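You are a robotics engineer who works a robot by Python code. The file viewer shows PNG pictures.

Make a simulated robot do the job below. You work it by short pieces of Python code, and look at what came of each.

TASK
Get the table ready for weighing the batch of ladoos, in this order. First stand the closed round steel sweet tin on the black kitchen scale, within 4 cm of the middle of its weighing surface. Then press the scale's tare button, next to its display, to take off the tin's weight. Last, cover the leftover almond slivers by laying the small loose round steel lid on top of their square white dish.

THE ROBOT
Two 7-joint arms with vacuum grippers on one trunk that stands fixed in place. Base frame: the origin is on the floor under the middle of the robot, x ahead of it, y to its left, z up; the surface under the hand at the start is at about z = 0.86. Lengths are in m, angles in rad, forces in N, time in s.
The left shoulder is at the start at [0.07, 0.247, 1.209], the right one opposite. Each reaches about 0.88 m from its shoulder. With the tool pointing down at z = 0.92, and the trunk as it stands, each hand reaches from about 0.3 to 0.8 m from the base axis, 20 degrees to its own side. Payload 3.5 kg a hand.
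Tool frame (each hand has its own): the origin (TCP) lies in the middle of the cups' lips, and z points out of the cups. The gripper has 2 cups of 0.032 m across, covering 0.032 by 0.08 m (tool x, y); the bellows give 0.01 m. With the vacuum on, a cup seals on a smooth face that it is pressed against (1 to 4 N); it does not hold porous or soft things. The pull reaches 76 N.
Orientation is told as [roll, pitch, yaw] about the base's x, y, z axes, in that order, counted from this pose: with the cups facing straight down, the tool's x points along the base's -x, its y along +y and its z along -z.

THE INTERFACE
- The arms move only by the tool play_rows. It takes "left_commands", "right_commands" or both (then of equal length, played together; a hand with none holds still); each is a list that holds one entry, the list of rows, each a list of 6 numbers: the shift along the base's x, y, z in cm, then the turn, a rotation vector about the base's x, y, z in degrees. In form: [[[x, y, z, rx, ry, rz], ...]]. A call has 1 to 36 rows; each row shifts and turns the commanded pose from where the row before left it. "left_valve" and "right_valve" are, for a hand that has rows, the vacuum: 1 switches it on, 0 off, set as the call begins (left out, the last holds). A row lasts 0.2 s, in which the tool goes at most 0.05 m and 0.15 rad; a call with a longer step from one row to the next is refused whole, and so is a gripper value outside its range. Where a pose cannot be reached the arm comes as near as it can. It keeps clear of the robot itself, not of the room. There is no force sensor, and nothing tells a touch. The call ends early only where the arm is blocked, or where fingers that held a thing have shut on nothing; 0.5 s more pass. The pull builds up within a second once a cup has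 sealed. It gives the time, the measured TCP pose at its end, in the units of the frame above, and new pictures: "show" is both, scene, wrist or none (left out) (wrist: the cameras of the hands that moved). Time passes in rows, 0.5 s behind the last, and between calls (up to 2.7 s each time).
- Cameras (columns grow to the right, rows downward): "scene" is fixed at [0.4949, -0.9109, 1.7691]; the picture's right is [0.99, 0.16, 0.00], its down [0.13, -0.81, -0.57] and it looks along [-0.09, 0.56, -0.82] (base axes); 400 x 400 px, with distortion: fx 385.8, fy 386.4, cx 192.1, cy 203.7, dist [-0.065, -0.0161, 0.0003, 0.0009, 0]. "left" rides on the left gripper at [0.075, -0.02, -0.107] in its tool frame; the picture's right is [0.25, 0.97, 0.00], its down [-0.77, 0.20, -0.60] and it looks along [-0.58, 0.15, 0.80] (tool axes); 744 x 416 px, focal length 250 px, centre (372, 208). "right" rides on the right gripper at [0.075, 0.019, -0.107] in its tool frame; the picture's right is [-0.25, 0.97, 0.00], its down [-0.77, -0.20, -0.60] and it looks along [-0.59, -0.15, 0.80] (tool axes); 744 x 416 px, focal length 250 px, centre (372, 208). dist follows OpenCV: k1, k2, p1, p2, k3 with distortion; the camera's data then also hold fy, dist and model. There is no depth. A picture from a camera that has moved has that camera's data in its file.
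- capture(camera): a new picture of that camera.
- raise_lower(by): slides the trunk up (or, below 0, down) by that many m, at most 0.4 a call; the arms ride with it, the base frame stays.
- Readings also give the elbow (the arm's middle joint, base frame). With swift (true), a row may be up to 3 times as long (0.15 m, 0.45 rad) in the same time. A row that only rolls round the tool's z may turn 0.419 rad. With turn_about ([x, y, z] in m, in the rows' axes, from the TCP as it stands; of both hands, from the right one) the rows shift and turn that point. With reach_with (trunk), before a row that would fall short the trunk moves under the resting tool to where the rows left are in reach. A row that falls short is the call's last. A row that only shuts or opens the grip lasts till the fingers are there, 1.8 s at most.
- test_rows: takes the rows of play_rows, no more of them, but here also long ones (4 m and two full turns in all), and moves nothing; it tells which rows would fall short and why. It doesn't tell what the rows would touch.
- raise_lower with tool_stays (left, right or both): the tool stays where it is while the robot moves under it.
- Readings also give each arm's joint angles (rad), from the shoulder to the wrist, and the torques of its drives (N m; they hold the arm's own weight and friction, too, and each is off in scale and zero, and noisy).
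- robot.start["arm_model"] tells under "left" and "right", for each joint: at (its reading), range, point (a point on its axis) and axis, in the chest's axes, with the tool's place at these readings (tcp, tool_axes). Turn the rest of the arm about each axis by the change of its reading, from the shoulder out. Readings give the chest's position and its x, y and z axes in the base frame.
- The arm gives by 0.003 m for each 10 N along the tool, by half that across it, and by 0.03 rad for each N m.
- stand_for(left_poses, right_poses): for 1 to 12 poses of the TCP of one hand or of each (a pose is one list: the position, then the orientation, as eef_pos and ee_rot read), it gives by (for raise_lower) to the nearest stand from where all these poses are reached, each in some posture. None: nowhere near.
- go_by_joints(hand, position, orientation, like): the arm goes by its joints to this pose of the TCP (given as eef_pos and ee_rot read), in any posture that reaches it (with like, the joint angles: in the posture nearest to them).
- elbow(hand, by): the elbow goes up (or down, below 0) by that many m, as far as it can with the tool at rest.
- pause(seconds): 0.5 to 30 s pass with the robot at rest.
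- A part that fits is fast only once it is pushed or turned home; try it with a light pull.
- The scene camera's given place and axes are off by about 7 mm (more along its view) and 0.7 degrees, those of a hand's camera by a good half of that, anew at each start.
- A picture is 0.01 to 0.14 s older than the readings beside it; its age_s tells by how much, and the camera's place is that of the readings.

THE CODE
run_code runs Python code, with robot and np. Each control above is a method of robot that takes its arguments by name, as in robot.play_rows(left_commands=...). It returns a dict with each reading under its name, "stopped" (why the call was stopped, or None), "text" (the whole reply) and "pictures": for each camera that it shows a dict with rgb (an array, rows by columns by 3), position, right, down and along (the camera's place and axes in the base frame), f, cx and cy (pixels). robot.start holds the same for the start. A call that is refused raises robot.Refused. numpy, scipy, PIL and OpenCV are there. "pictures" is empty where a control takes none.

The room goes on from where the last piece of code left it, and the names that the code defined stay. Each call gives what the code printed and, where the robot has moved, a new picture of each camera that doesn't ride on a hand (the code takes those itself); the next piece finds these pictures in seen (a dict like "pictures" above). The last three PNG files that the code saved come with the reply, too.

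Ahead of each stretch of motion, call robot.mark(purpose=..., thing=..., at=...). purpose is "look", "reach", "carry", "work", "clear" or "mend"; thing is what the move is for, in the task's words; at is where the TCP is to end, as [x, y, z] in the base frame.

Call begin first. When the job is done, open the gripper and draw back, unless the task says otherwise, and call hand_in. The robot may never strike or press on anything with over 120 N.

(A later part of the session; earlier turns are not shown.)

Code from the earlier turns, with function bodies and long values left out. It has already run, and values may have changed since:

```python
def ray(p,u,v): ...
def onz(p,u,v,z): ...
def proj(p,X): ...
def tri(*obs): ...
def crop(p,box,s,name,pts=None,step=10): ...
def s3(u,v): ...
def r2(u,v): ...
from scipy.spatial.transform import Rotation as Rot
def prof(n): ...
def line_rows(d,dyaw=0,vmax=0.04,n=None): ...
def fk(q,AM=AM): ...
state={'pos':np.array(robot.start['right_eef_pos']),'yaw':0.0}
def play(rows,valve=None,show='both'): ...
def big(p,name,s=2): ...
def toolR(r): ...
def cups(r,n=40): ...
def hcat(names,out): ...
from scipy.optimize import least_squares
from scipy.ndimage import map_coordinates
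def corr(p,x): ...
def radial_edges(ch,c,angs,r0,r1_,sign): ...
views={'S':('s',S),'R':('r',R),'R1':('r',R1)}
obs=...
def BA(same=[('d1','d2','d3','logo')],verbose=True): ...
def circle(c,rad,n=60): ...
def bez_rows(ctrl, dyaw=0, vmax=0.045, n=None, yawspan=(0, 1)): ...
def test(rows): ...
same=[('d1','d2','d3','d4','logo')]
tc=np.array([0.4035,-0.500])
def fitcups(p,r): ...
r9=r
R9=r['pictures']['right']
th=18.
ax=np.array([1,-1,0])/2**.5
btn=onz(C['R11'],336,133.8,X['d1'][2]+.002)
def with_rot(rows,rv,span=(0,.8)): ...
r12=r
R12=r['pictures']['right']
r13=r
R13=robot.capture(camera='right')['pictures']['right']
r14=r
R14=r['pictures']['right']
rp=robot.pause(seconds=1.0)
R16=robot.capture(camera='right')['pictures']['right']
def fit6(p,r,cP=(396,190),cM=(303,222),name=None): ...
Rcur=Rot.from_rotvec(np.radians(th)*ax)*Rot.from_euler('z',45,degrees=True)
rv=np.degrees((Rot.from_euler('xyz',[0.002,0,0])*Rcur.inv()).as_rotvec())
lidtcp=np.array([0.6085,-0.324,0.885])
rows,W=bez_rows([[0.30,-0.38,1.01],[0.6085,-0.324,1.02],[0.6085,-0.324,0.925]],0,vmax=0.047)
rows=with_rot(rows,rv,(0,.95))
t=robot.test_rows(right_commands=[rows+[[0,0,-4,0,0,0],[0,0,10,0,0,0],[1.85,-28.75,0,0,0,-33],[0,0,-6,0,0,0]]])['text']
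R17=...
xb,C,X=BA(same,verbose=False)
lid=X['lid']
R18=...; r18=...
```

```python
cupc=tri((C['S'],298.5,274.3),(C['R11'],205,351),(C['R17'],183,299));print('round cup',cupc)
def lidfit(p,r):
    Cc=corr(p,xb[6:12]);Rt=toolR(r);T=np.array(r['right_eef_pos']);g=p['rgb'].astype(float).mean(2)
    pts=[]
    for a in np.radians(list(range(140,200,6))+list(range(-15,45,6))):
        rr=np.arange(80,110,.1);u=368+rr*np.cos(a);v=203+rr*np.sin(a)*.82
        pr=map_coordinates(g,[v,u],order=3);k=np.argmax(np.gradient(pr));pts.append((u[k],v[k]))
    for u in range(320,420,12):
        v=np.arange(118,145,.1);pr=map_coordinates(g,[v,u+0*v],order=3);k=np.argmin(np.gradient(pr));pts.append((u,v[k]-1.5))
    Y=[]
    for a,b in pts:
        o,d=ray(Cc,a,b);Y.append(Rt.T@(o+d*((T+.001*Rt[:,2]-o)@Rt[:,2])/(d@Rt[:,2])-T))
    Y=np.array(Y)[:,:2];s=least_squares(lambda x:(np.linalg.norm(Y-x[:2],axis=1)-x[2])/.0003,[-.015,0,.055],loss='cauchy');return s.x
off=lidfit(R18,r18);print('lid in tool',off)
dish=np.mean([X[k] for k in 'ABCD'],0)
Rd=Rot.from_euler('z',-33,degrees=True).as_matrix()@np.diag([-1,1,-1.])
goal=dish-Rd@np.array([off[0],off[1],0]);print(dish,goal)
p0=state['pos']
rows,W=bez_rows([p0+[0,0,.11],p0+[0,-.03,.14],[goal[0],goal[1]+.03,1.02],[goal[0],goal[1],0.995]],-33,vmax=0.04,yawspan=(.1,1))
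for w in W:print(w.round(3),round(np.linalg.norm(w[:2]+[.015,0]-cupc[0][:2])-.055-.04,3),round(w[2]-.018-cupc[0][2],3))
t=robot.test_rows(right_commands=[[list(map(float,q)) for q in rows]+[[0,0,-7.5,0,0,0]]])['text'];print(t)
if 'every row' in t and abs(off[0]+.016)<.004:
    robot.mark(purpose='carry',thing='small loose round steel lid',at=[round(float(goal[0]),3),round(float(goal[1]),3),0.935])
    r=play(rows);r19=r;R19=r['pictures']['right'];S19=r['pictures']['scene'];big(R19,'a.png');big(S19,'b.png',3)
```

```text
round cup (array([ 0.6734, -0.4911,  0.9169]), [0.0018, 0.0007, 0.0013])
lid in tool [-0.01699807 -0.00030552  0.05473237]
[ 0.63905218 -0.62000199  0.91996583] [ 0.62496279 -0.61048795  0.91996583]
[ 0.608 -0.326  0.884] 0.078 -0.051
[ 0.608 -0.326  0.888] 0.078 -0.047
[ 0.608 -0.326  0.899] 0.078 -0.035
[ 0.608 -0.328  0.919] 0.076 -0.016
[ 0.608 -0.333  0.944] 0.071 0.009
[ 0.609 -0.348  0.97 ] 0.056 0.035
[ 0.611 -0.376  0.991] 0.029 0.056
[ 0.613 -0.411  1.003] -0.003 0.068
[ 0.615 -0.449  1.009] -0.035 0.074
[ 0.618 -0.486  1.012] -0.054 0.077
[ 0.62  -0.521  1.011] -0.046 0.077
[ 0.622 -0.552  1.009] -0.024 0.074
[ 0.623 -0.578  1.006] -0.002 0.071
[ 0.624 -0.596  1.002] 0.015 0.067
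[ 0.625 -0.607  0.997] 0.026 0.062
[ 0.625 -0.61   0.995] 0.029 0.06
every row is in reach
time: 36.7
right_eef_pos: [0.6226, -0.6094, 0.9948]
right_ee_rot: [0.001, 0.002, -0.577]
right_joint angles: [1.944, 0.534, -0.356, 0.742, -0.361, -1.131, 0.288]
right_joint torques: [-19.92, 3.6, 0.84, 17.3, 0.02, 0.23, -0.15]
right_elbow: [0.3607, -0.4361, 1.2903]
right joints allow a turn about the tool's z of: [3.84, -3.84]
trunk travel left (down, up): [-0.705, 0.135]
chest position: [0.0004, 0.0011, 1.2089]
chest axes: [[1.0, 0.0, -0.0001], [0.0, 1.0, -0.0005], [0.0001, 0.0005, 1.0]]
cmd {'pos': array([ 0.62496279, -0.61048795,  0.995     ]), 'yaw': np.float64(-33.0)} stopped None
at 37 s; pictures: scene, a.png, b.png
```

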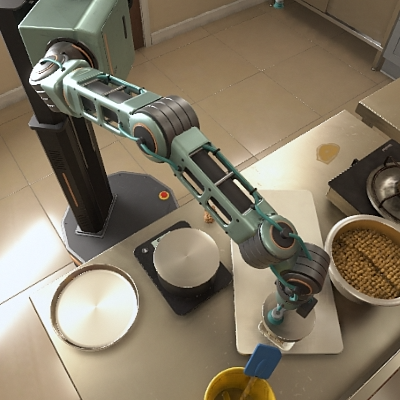

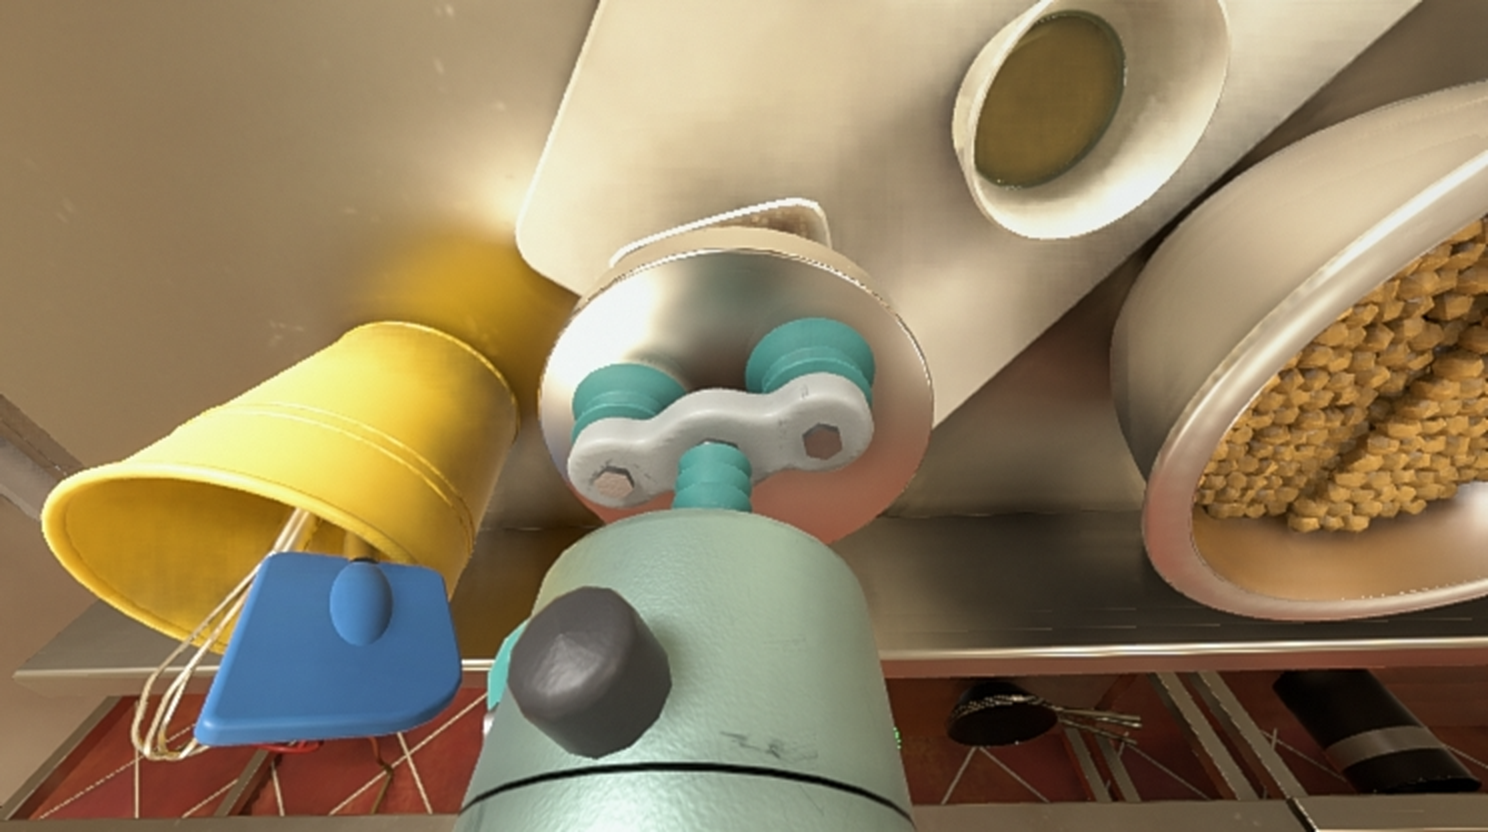

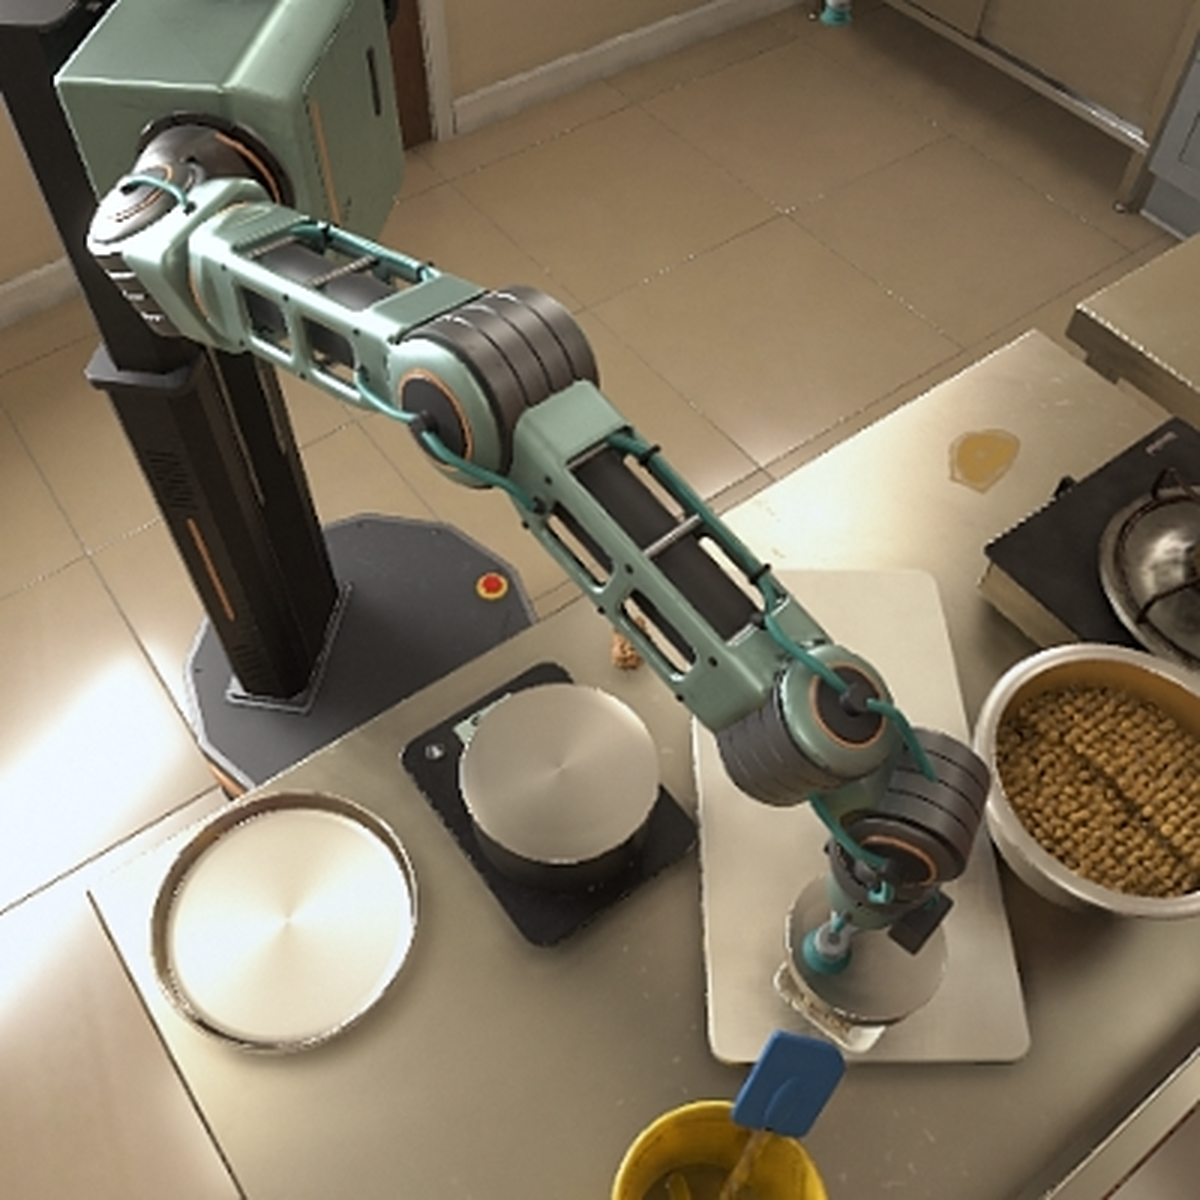

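```python
C19=corr(R19,xb[6:12])
off2=lidfit(R19,r19);print(off2,'lid centre',np.array(r19['right_eef_pos'])+toolR(r19)@[off[0],off[1],0])
crop(C19,(290,85,435,155),9,'a.png',proj(C19,[X['A'],X['B']]))
crop(C['S'],(250,295,315,358),14,'b.png',proj(C['S'],[X[k] for k in 'ABCD']+[dish]))
lc=np.array(r19['right_eef_pos'])+toolR(r19)@[off[0],off[1],0]
crop(S19,(250,285,325,358),12,'c.png',proj(C['S'],circle(lc,.0548)))
print('spatula top',tri((C['S'],281,351),(C19,226,352)),tri((C['S'],258,343),(C19,99,370)))
```

```text
[-0.01408999  0.00156006  0.05288876] lid centre [ 0.63667944 -0.61892869  0.9947657 ]
spatula top (array([ 0.6166, -0.7095,  1.0411]), [0.0017, 0.0017]) (array([ 0.5721, -0.7068,  1.061 ]), [0.0012, 0.0012])
at 37 s; pictures: a.png, b.png, c.png
```

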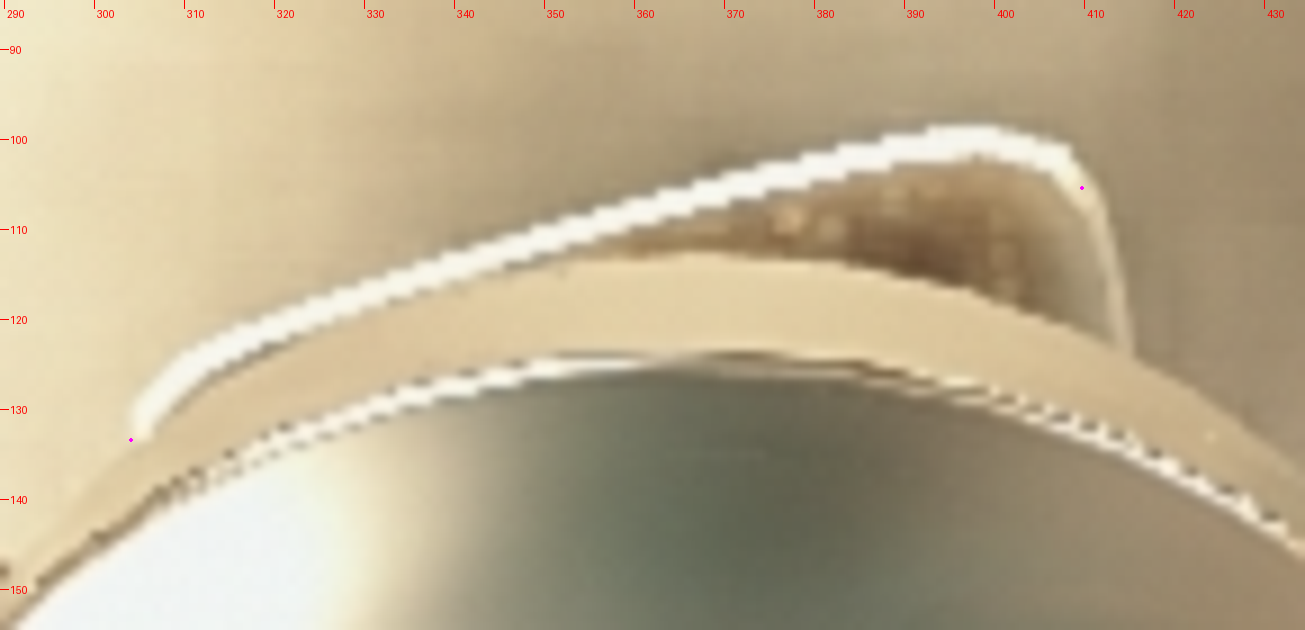

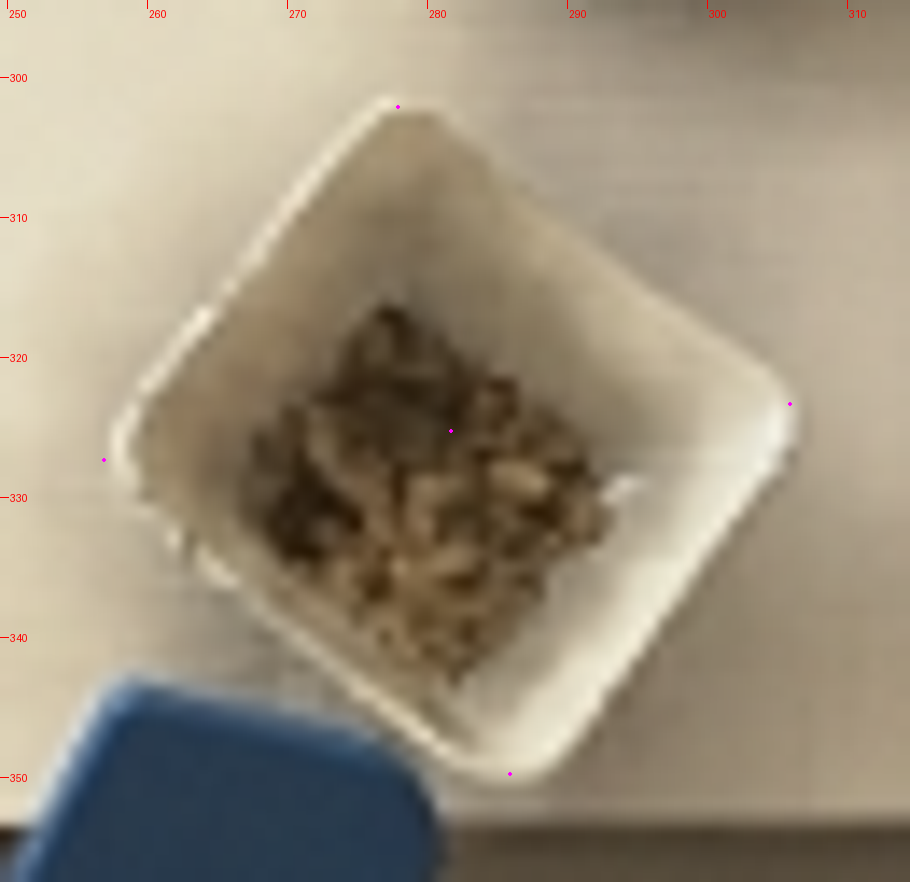

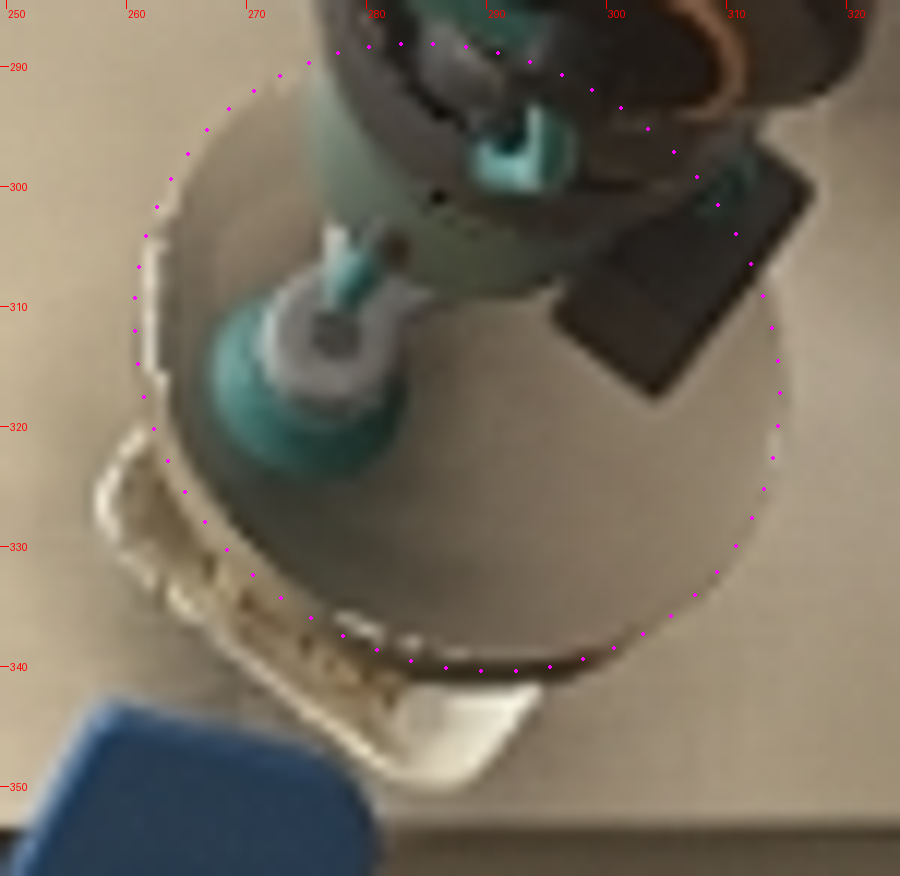

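```python
def rim(x,n=600):
    cx,cy,z,a,pw,sag,ps=x;t=np.linspace(0,2*np.pi,n)
    rr=a/(np.abs(np.cos(t))**pw+np.abs(np.sin(t))**pw)**(1/pw);rm=a*2**(.5-1/pw)
    return np.stack([cx+rr*np.cos(t+ps),cy+rr*np.sin(t+ps),z-sag*(rm**2-rr**2)/(rm**2-a*a)],1)
def cv(box,s,pts):return np.array(pts)/s-.5+box
E={'S':cv((250,295),14,[(110,440),(125,405),(195,312),(300,182),(365,108),(390,96),(432,103),(770,358),(797,398),(790,450),(700,575),(600,715),(560,768),(520,784),(470,772),(400,728),(215,585),(120,480)]),
'R19':cv((290,85),9,[(130,415),(170,362),(230,328),(400,268),(600,205),(800,155),(900,132),(980,125),(1065,145),(1102,200),(1122,280),(1133,345)]),
'R4':cv((85,210),8,[(105,462),(200,503),(300,540),(400,585),(500,648),(570,708),(643,765),(520,268),(600,293),(700,340),(800,405),(900,482),(980,565),(1005,612)]),
'R11':cv((35,260),6,[(70,320),(150,338),(250,365),(350,408),(420,458),(460,484),(320,220),(400,236),(500,268),(580,308),(640,355),(674,400)]),
'R17':cv((0,0),2,[(5,644),(60,643),(120,653),(172,667),(10,534),(60,551),(100,571)])}
C['R19']=C19
from scipy.spatial import cKDTree
def res(x):
    Rm=rim(x,3000);o=[]
    for v,e in E.items():
        P_=proj(C[v],Rm);d,i=cKDTree(P_).query(e);tg=P_[(i+1)%2999]-P_[i-1];tg/=np.linalg.norm(tg,axis=1)[:,None];q=e-P_[i];o.append(q[:,0]*tg[:,1]-q[:,1]*tg[:,0])
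    return np.concatenate(o)
s=least_squares(res,[dish[0],dish[1],.92,.041,10,.005,np.radians(-33)],x_scale=[.001,.001,.001,.001,1,.001,.02],loss='soft_l1');dx=s.x
print(dx.round(4),'corner r',dx[3]*2**(.5-1/dx[4]),np.abs(s.fun).mean(),s.fun.round(1))
crop(C19,(290,85,435,155),9,'a.png',proj(C19,rim(dx,100)));crop(C['S'],(250,295,315,358),14,'b.png',proj(C['S'],rim(dx,80)))
```

```text
[ 6.3730e-01 -6.1970e-01  9.2070e-01  4.2300e-02  7.9547e+00  6.1000e-03
 -5.5180e-01] corner r 0.054822614101645385 0.5588124993635388 [ 1.   1.   0.8  1.1  0.8  0.1 -0.9 -0.9 -1.1 -1.3 -0.9 -0.9 -0.9 -0.3
  0.1  0.3  0.3  0.8  0.2 -0.8 -1.  -0.6 -0.6 -0.2 -0.4 -0.2 -0.4  0.2
  0.5  0.6  0.9  0.  -0.3 -0.1  0.2  0.2 -1.   0.7  0.5  0.9  1.6  1.4
  1.1  1.   0.8  0.7  0.3  0.5  0.6 -0.4  0.  -0.  -0.2 -0.6 -0.6  0.1
  0.1  0.2 -0.6  0.1 -0.1 -0.2  0.2]
at 37 s; pictures: a.png, b.png
```

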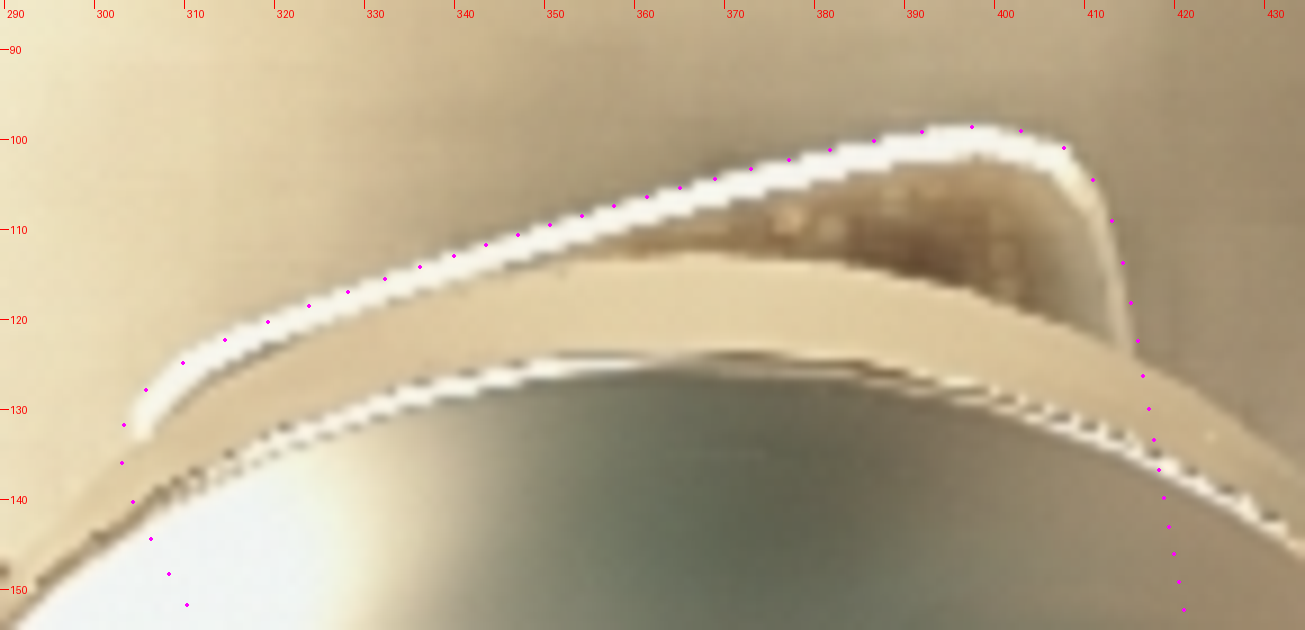

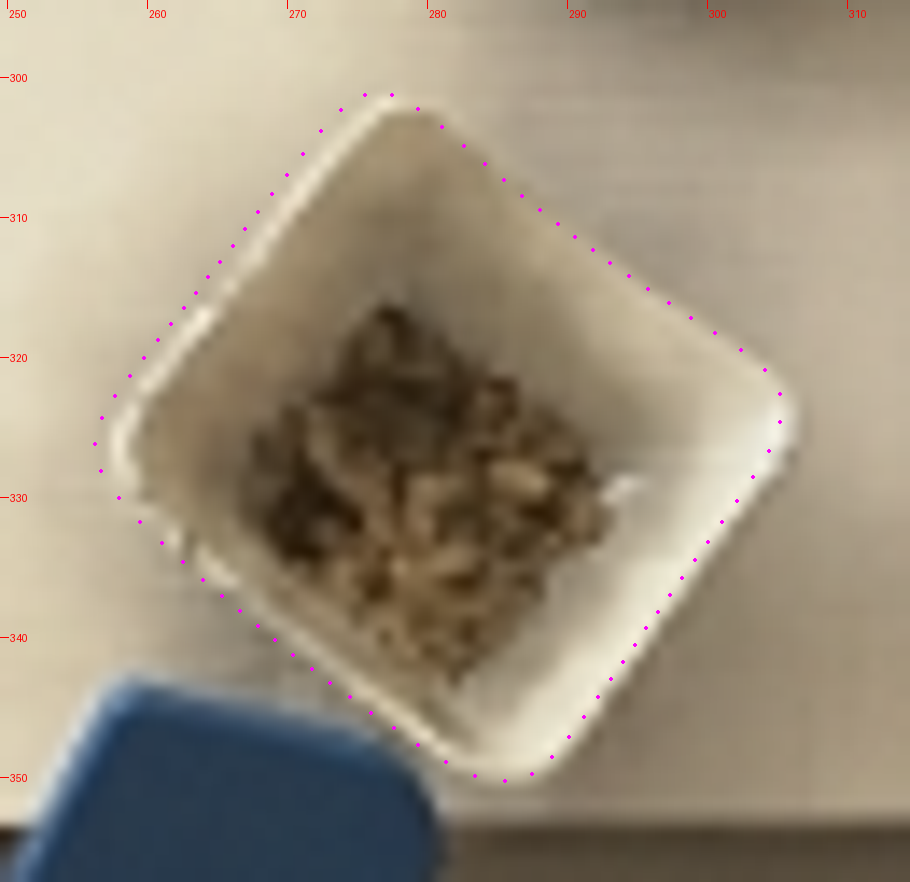

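```python
d=np.array([0.0006,-0.0012,0.935-state['pos'][2]])
robot.mark(purpose='carry',thing='small loose round steel lid',at=(state['pos']+d).round(4).tolist())
r=play(line_rows(d,0,n=8));r20=r;R20=r['pictures']['right'];S20=r['pictures']['scene'];big(R20,'a.png');crop(S20,(245,285,325,362),12,'b.png');crop(R20,(255,95,480,280),6,'c.png')
print('lid centre',np.array(r['right_eef_pos'])+toolR(r)@[off[0],off[1],0])
```

```text
time: 38.7
right_eef_pos: [0.6248, -0.6098, 0.9345]
right_ee_rot: [-0.001, 0.004, -0.573]
right_joint angles: [1.803, 0.555, -0.288, 0.674, -0.342, -1.075, 0.278]
right_joint torques: [-20.32, 1.62, 1.06, 16.89, 0.2, 0.26, -0.07]
right_elbow: [0.3681, -0.4446, 1.2493]
right joints allow a turn about the tool's z of: [3.665, -3.665]
trunk travel left (down, up): [-0.705, 0.135]
chest position: [0.0003, 0.0009, 1.2089]
chest axes: [[1.0, 0.0, 0.0], [0.0, 1.0, -0.0003], [0.0, 0.0003, 1.0]]
cmd {'pos': array([ 0.62556279, -0.61168795,  0.935     ]), 'yaw': np.float64(-33.0)} stopped None
lid centre [ 0.63891736 -0.61927224  0.93443231]
at 39 s; pictures: scene, a.png, b.png, c.png
```

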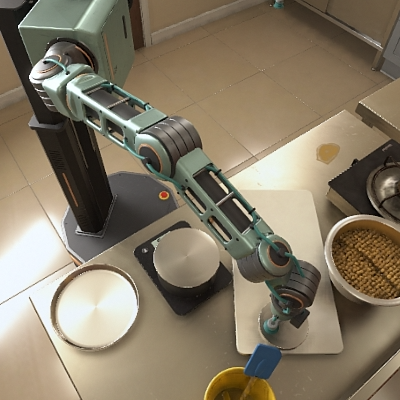

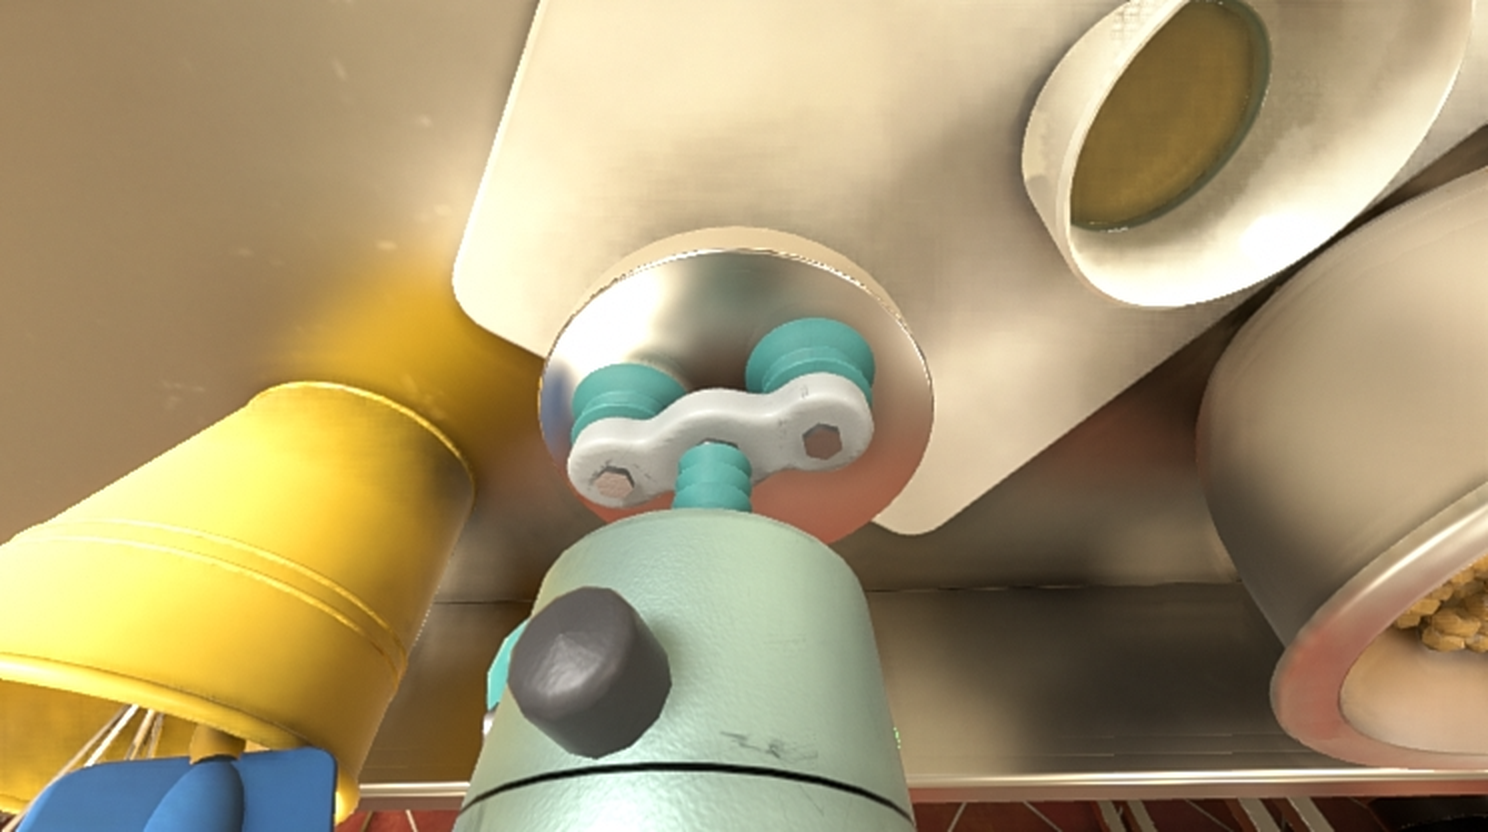

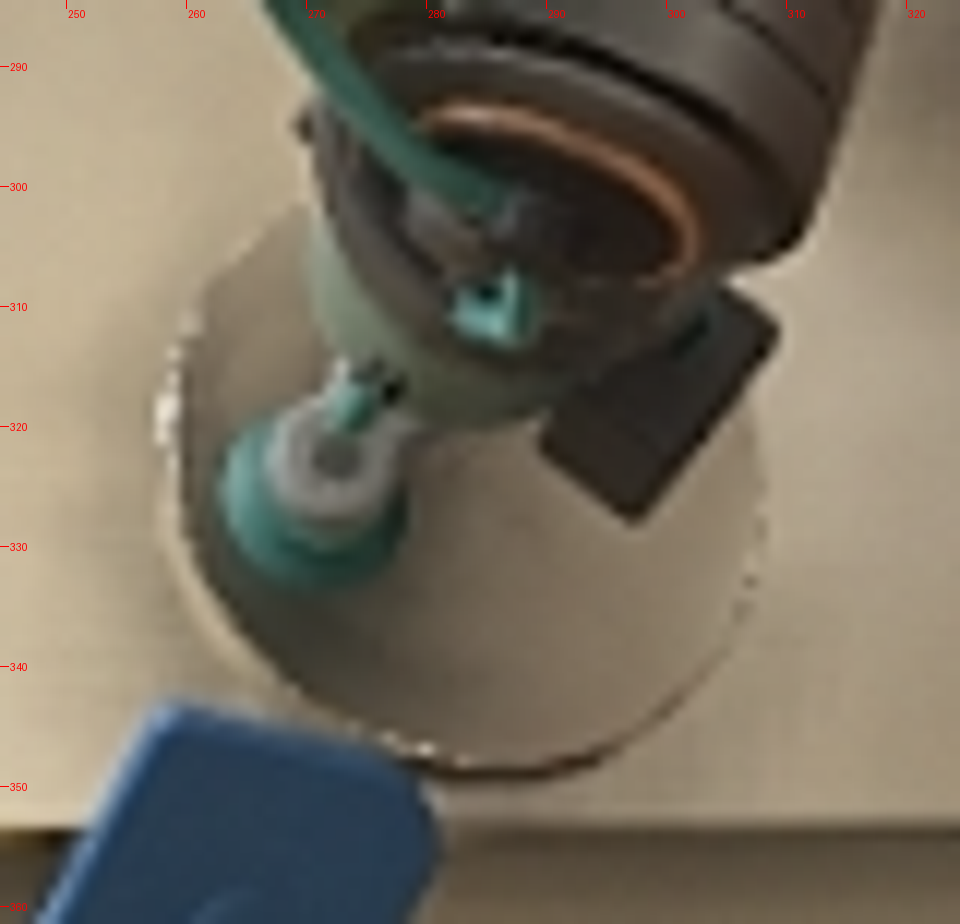

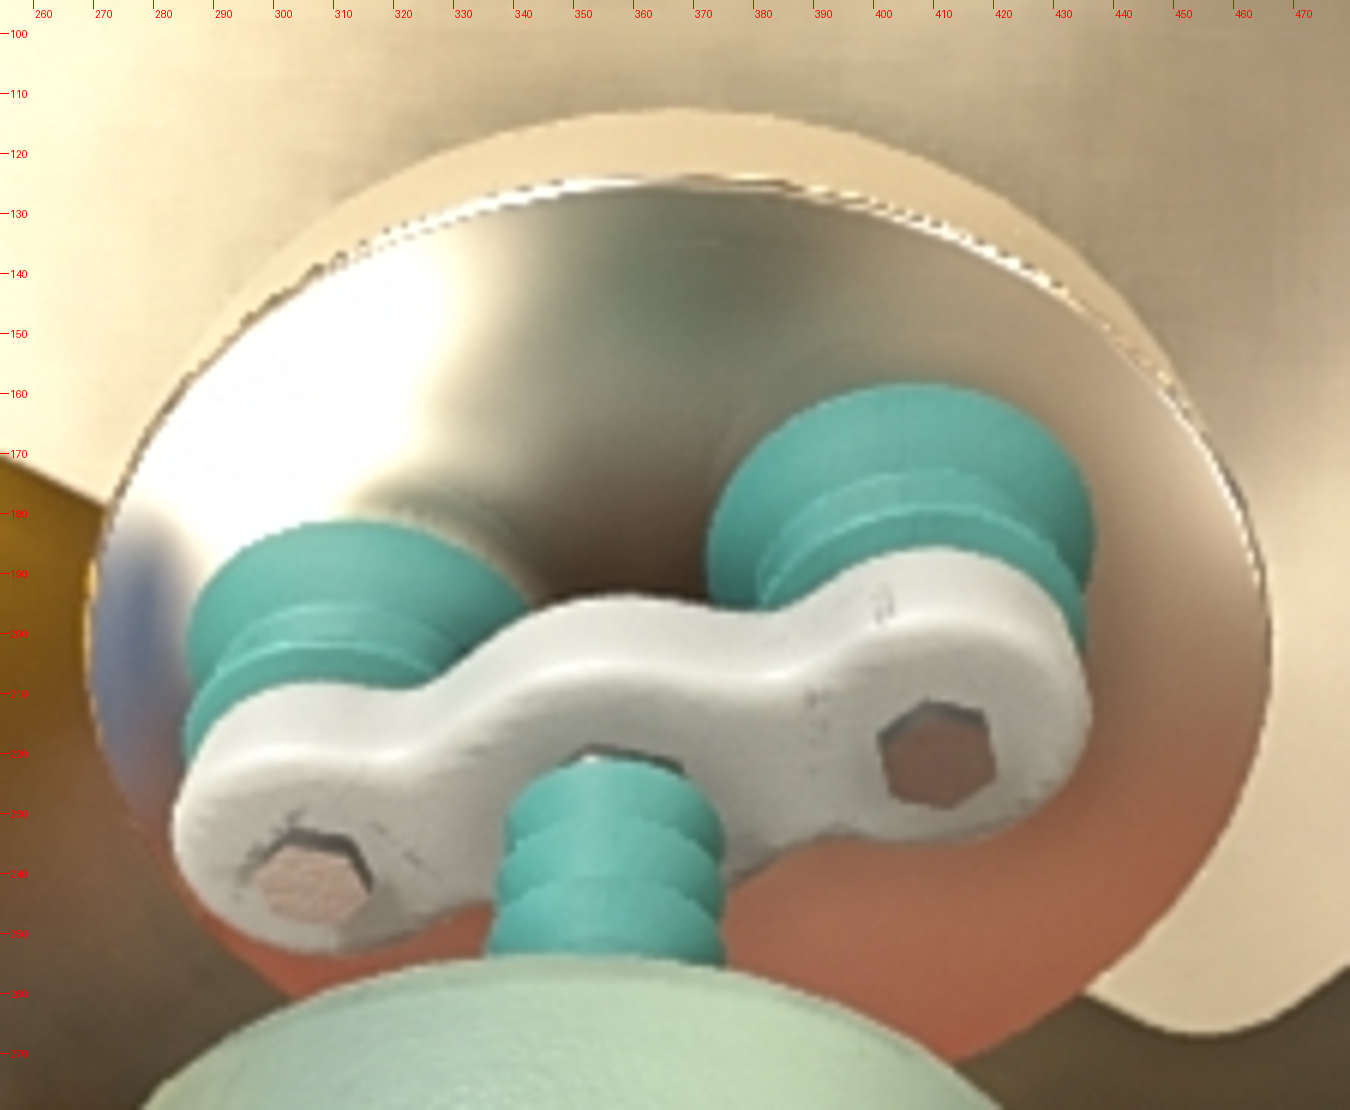

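```python
d=np.array([-0.0005,0,-0.004])
robot.mark(purpose='carry',thing='small loose round steel lid',at=(state['pos']+d).round(4).tolist())
r=play(line_rows(d,0,n=2));r21=r;R21=r['pictures']['right'];S21=r['pictures']['scene'];big(R21,'a.png');crop(S21,(245,285,325,362),12,'b.png');crop(R21,(255,95,480,280),6,'c.png')
print('lid centre',np.array(r['right_eef_pos'])+toolR(r)@[off[0],off[1],0])
```

```text
time: 39.4
right_eef_pos: [0.6235, -0.6107, 0.931]
right_ee_rot: [-0.001, 0.004, -0.573]
right_joint angles: [1.794, 0.557, -0.283, 0.667, -0.34, -1.073, 0.278]
right_joint torques: [-19.9, 1.63, 0.99, 16.89, 0.11, 0.22, -0.1]
right_elbow: [0.3675, -0.4438, 1.2501]
right joints allow a turn about the tool's z of: [3.665, -3.665]
trunk travel left (down, up): [-0.705, 0.135]
chest position: [0.0004, 0.0008, 1.2089]
chest axes: [[1.0, 0.0, -0.0001], [0.0, 1.0, -0.0002], [0.0001, 0.0002, 1.0]]
cmd {'pos': array([ 0.62506279, -0.61168795,  0.931     ]), 'yaw': np.float64(-33.0)} stopped None
lid centre [ 0.63761736 -0.62017224  0.93093231]
at 39 s; pictures: scene, a.png, b.png, c.png
```

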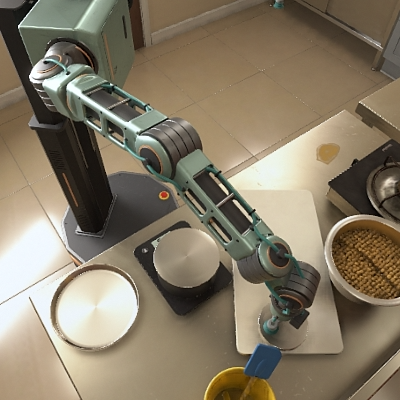

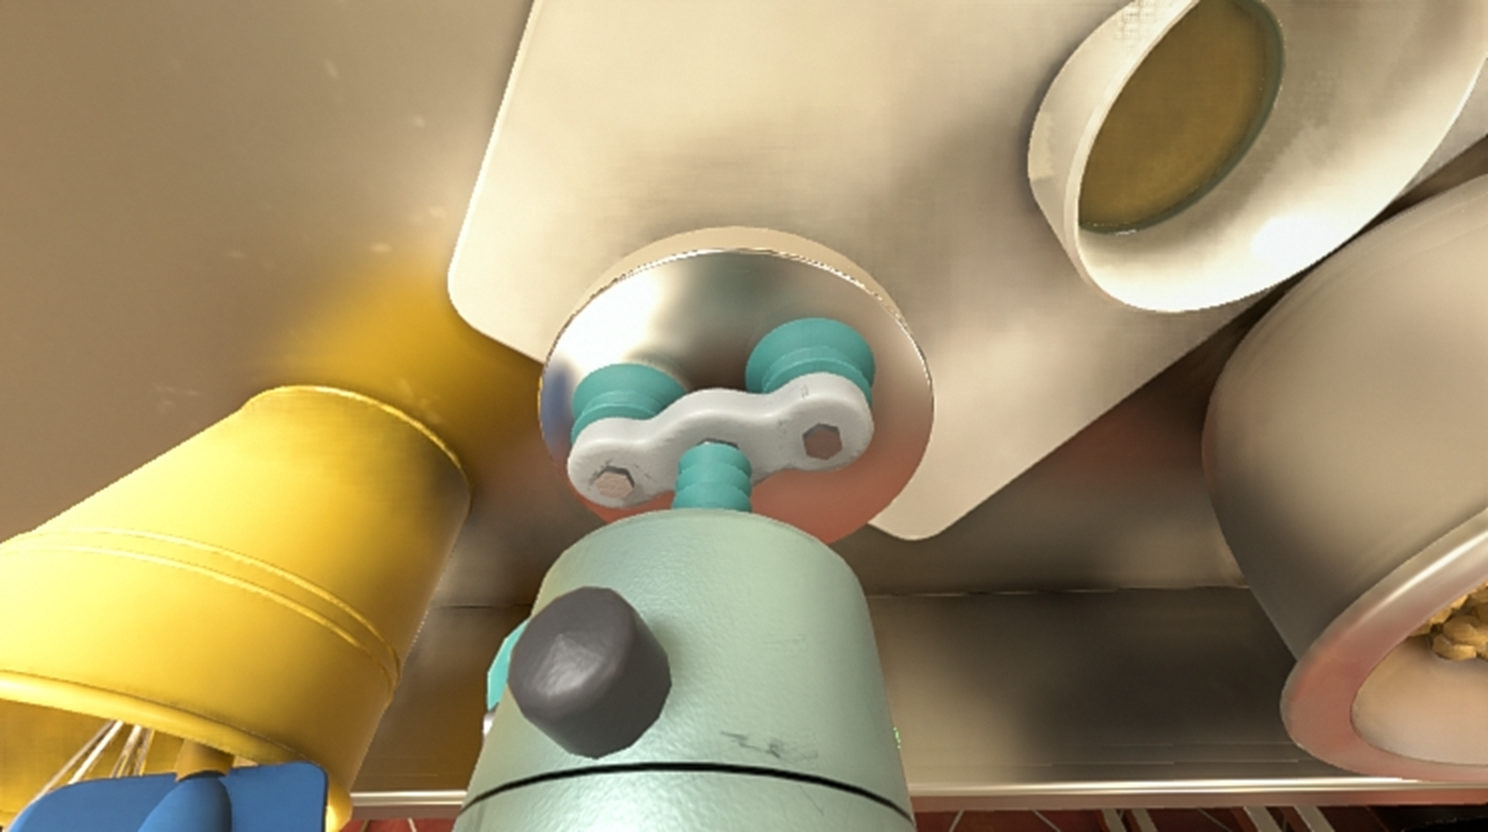

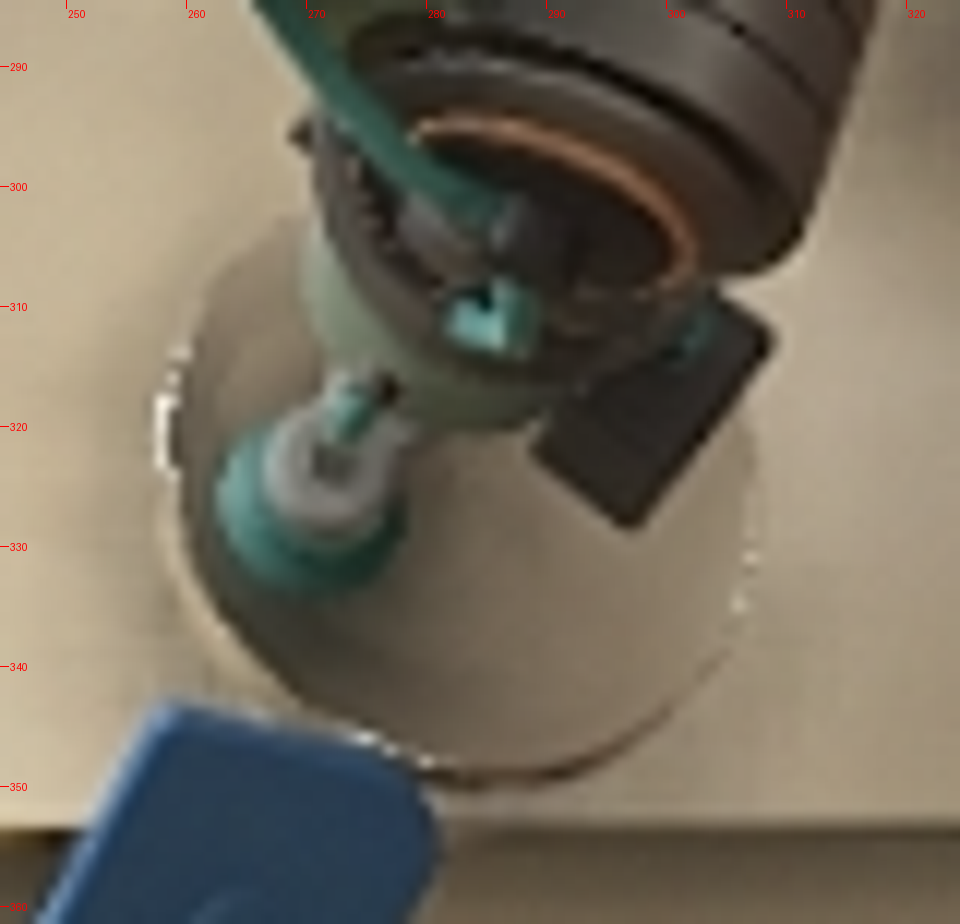

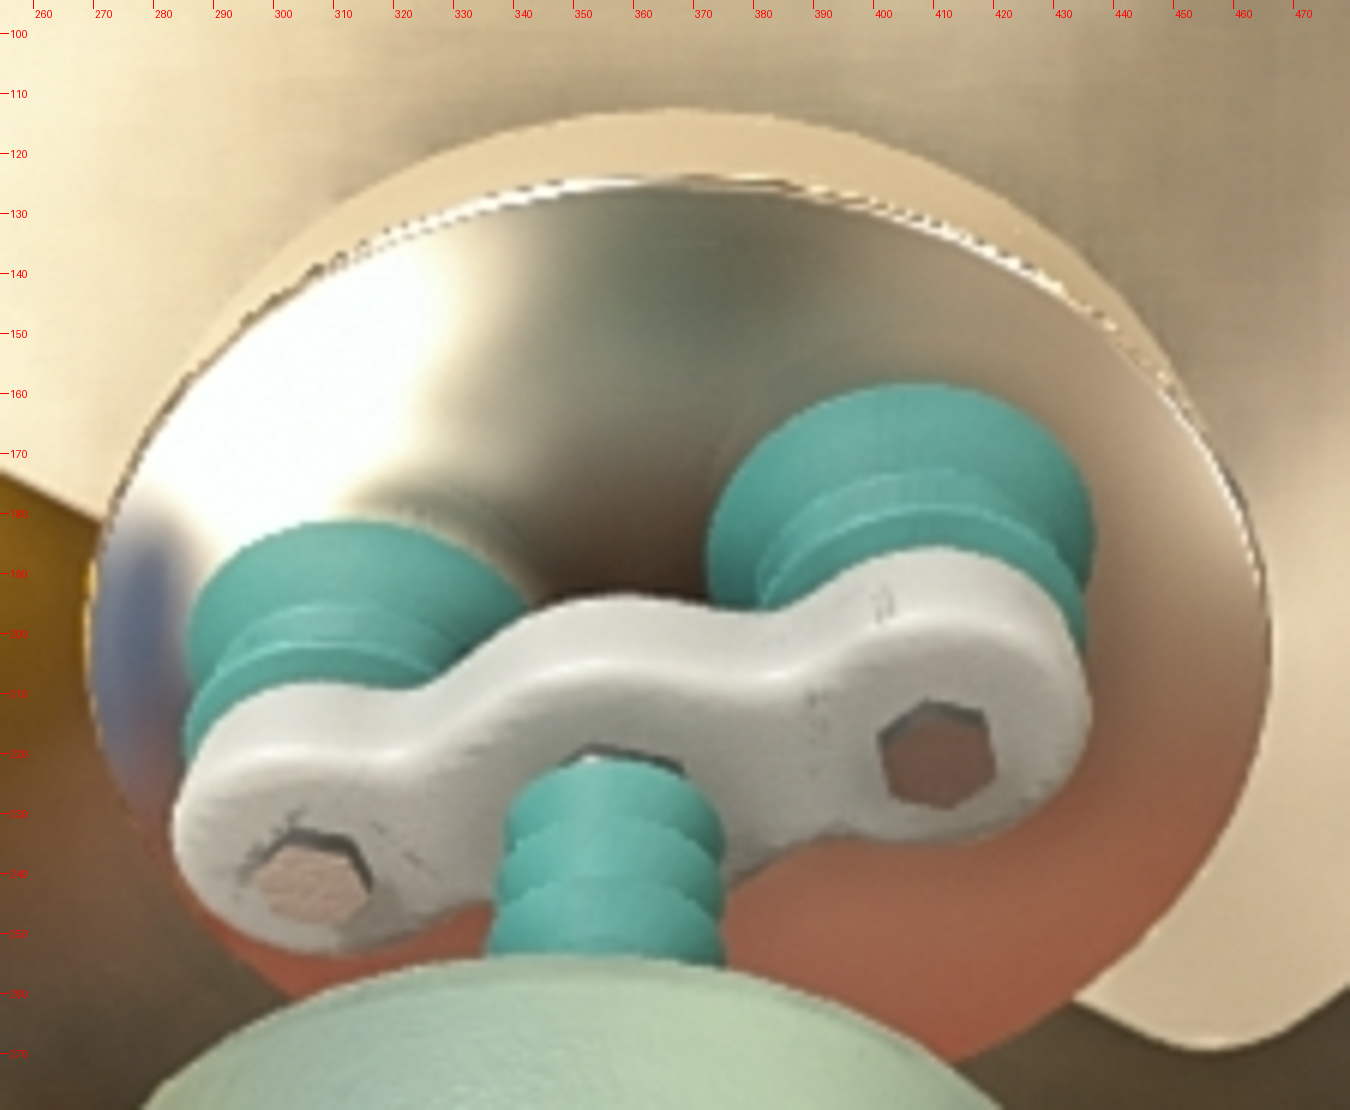

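```python
robot.mark(purpose='carry',thing='small loose round steel lid',at=[0.625,-0.612,0.921])
for k in range(2):
    r=play(line_rows([0,0,-0.005],0,n=2))
    if r['right_eef_pos'][2]-state['pos'][2]>0.0013: break
r22=r;R22=r['pictures']['right'];S22=r['pictures']['scene'];big(R22,'a.png');crop(S22,(245,285,325,362),12,'b.png');crop(R22,(255,95,480,280),6,'c.png')
print('lid centre',np.array(r['right_eef_pos'])+toolR(r)@[off[0],off[1],0])
```

```text
time: 40.3
right_eef_pos: [0.6241, -0.6102, 0.93]
right_ee_rot: [0.001, -0.002, -0.574]
right_joint angles: [1.791, 0.557, -0.281, 0.668, -0.34, -1.066, 0.276]
right_joint torques: [-23.63, 3.08, 1.31, 18.35, 0.19, 0.47, -0.13]
right_elbow: [0.367, -0.4434, 1.2466]
right joints allow a turn about the tool's z of: [3.665, -3.665]
trunk travel left (down, up): [-0.705, 0.135]
chest position: [-0.001, 0.0019, 1.2091]
chest axes: [[1.0, 0.0, 0.0008], [0.0001, 1.0, -0.0011], [-0.0008, 0.0011, 1.0]]
cmd {'pos': array([ 0.62506279, -0.61168795,  0.926     ]), 'yaw': np.float64(-33.0)} stopped None
lid centre [ 0.63820797 -0.61968641  0.93003369]
at 40 s; pictures: scene, a.png, b.png, c.png
```

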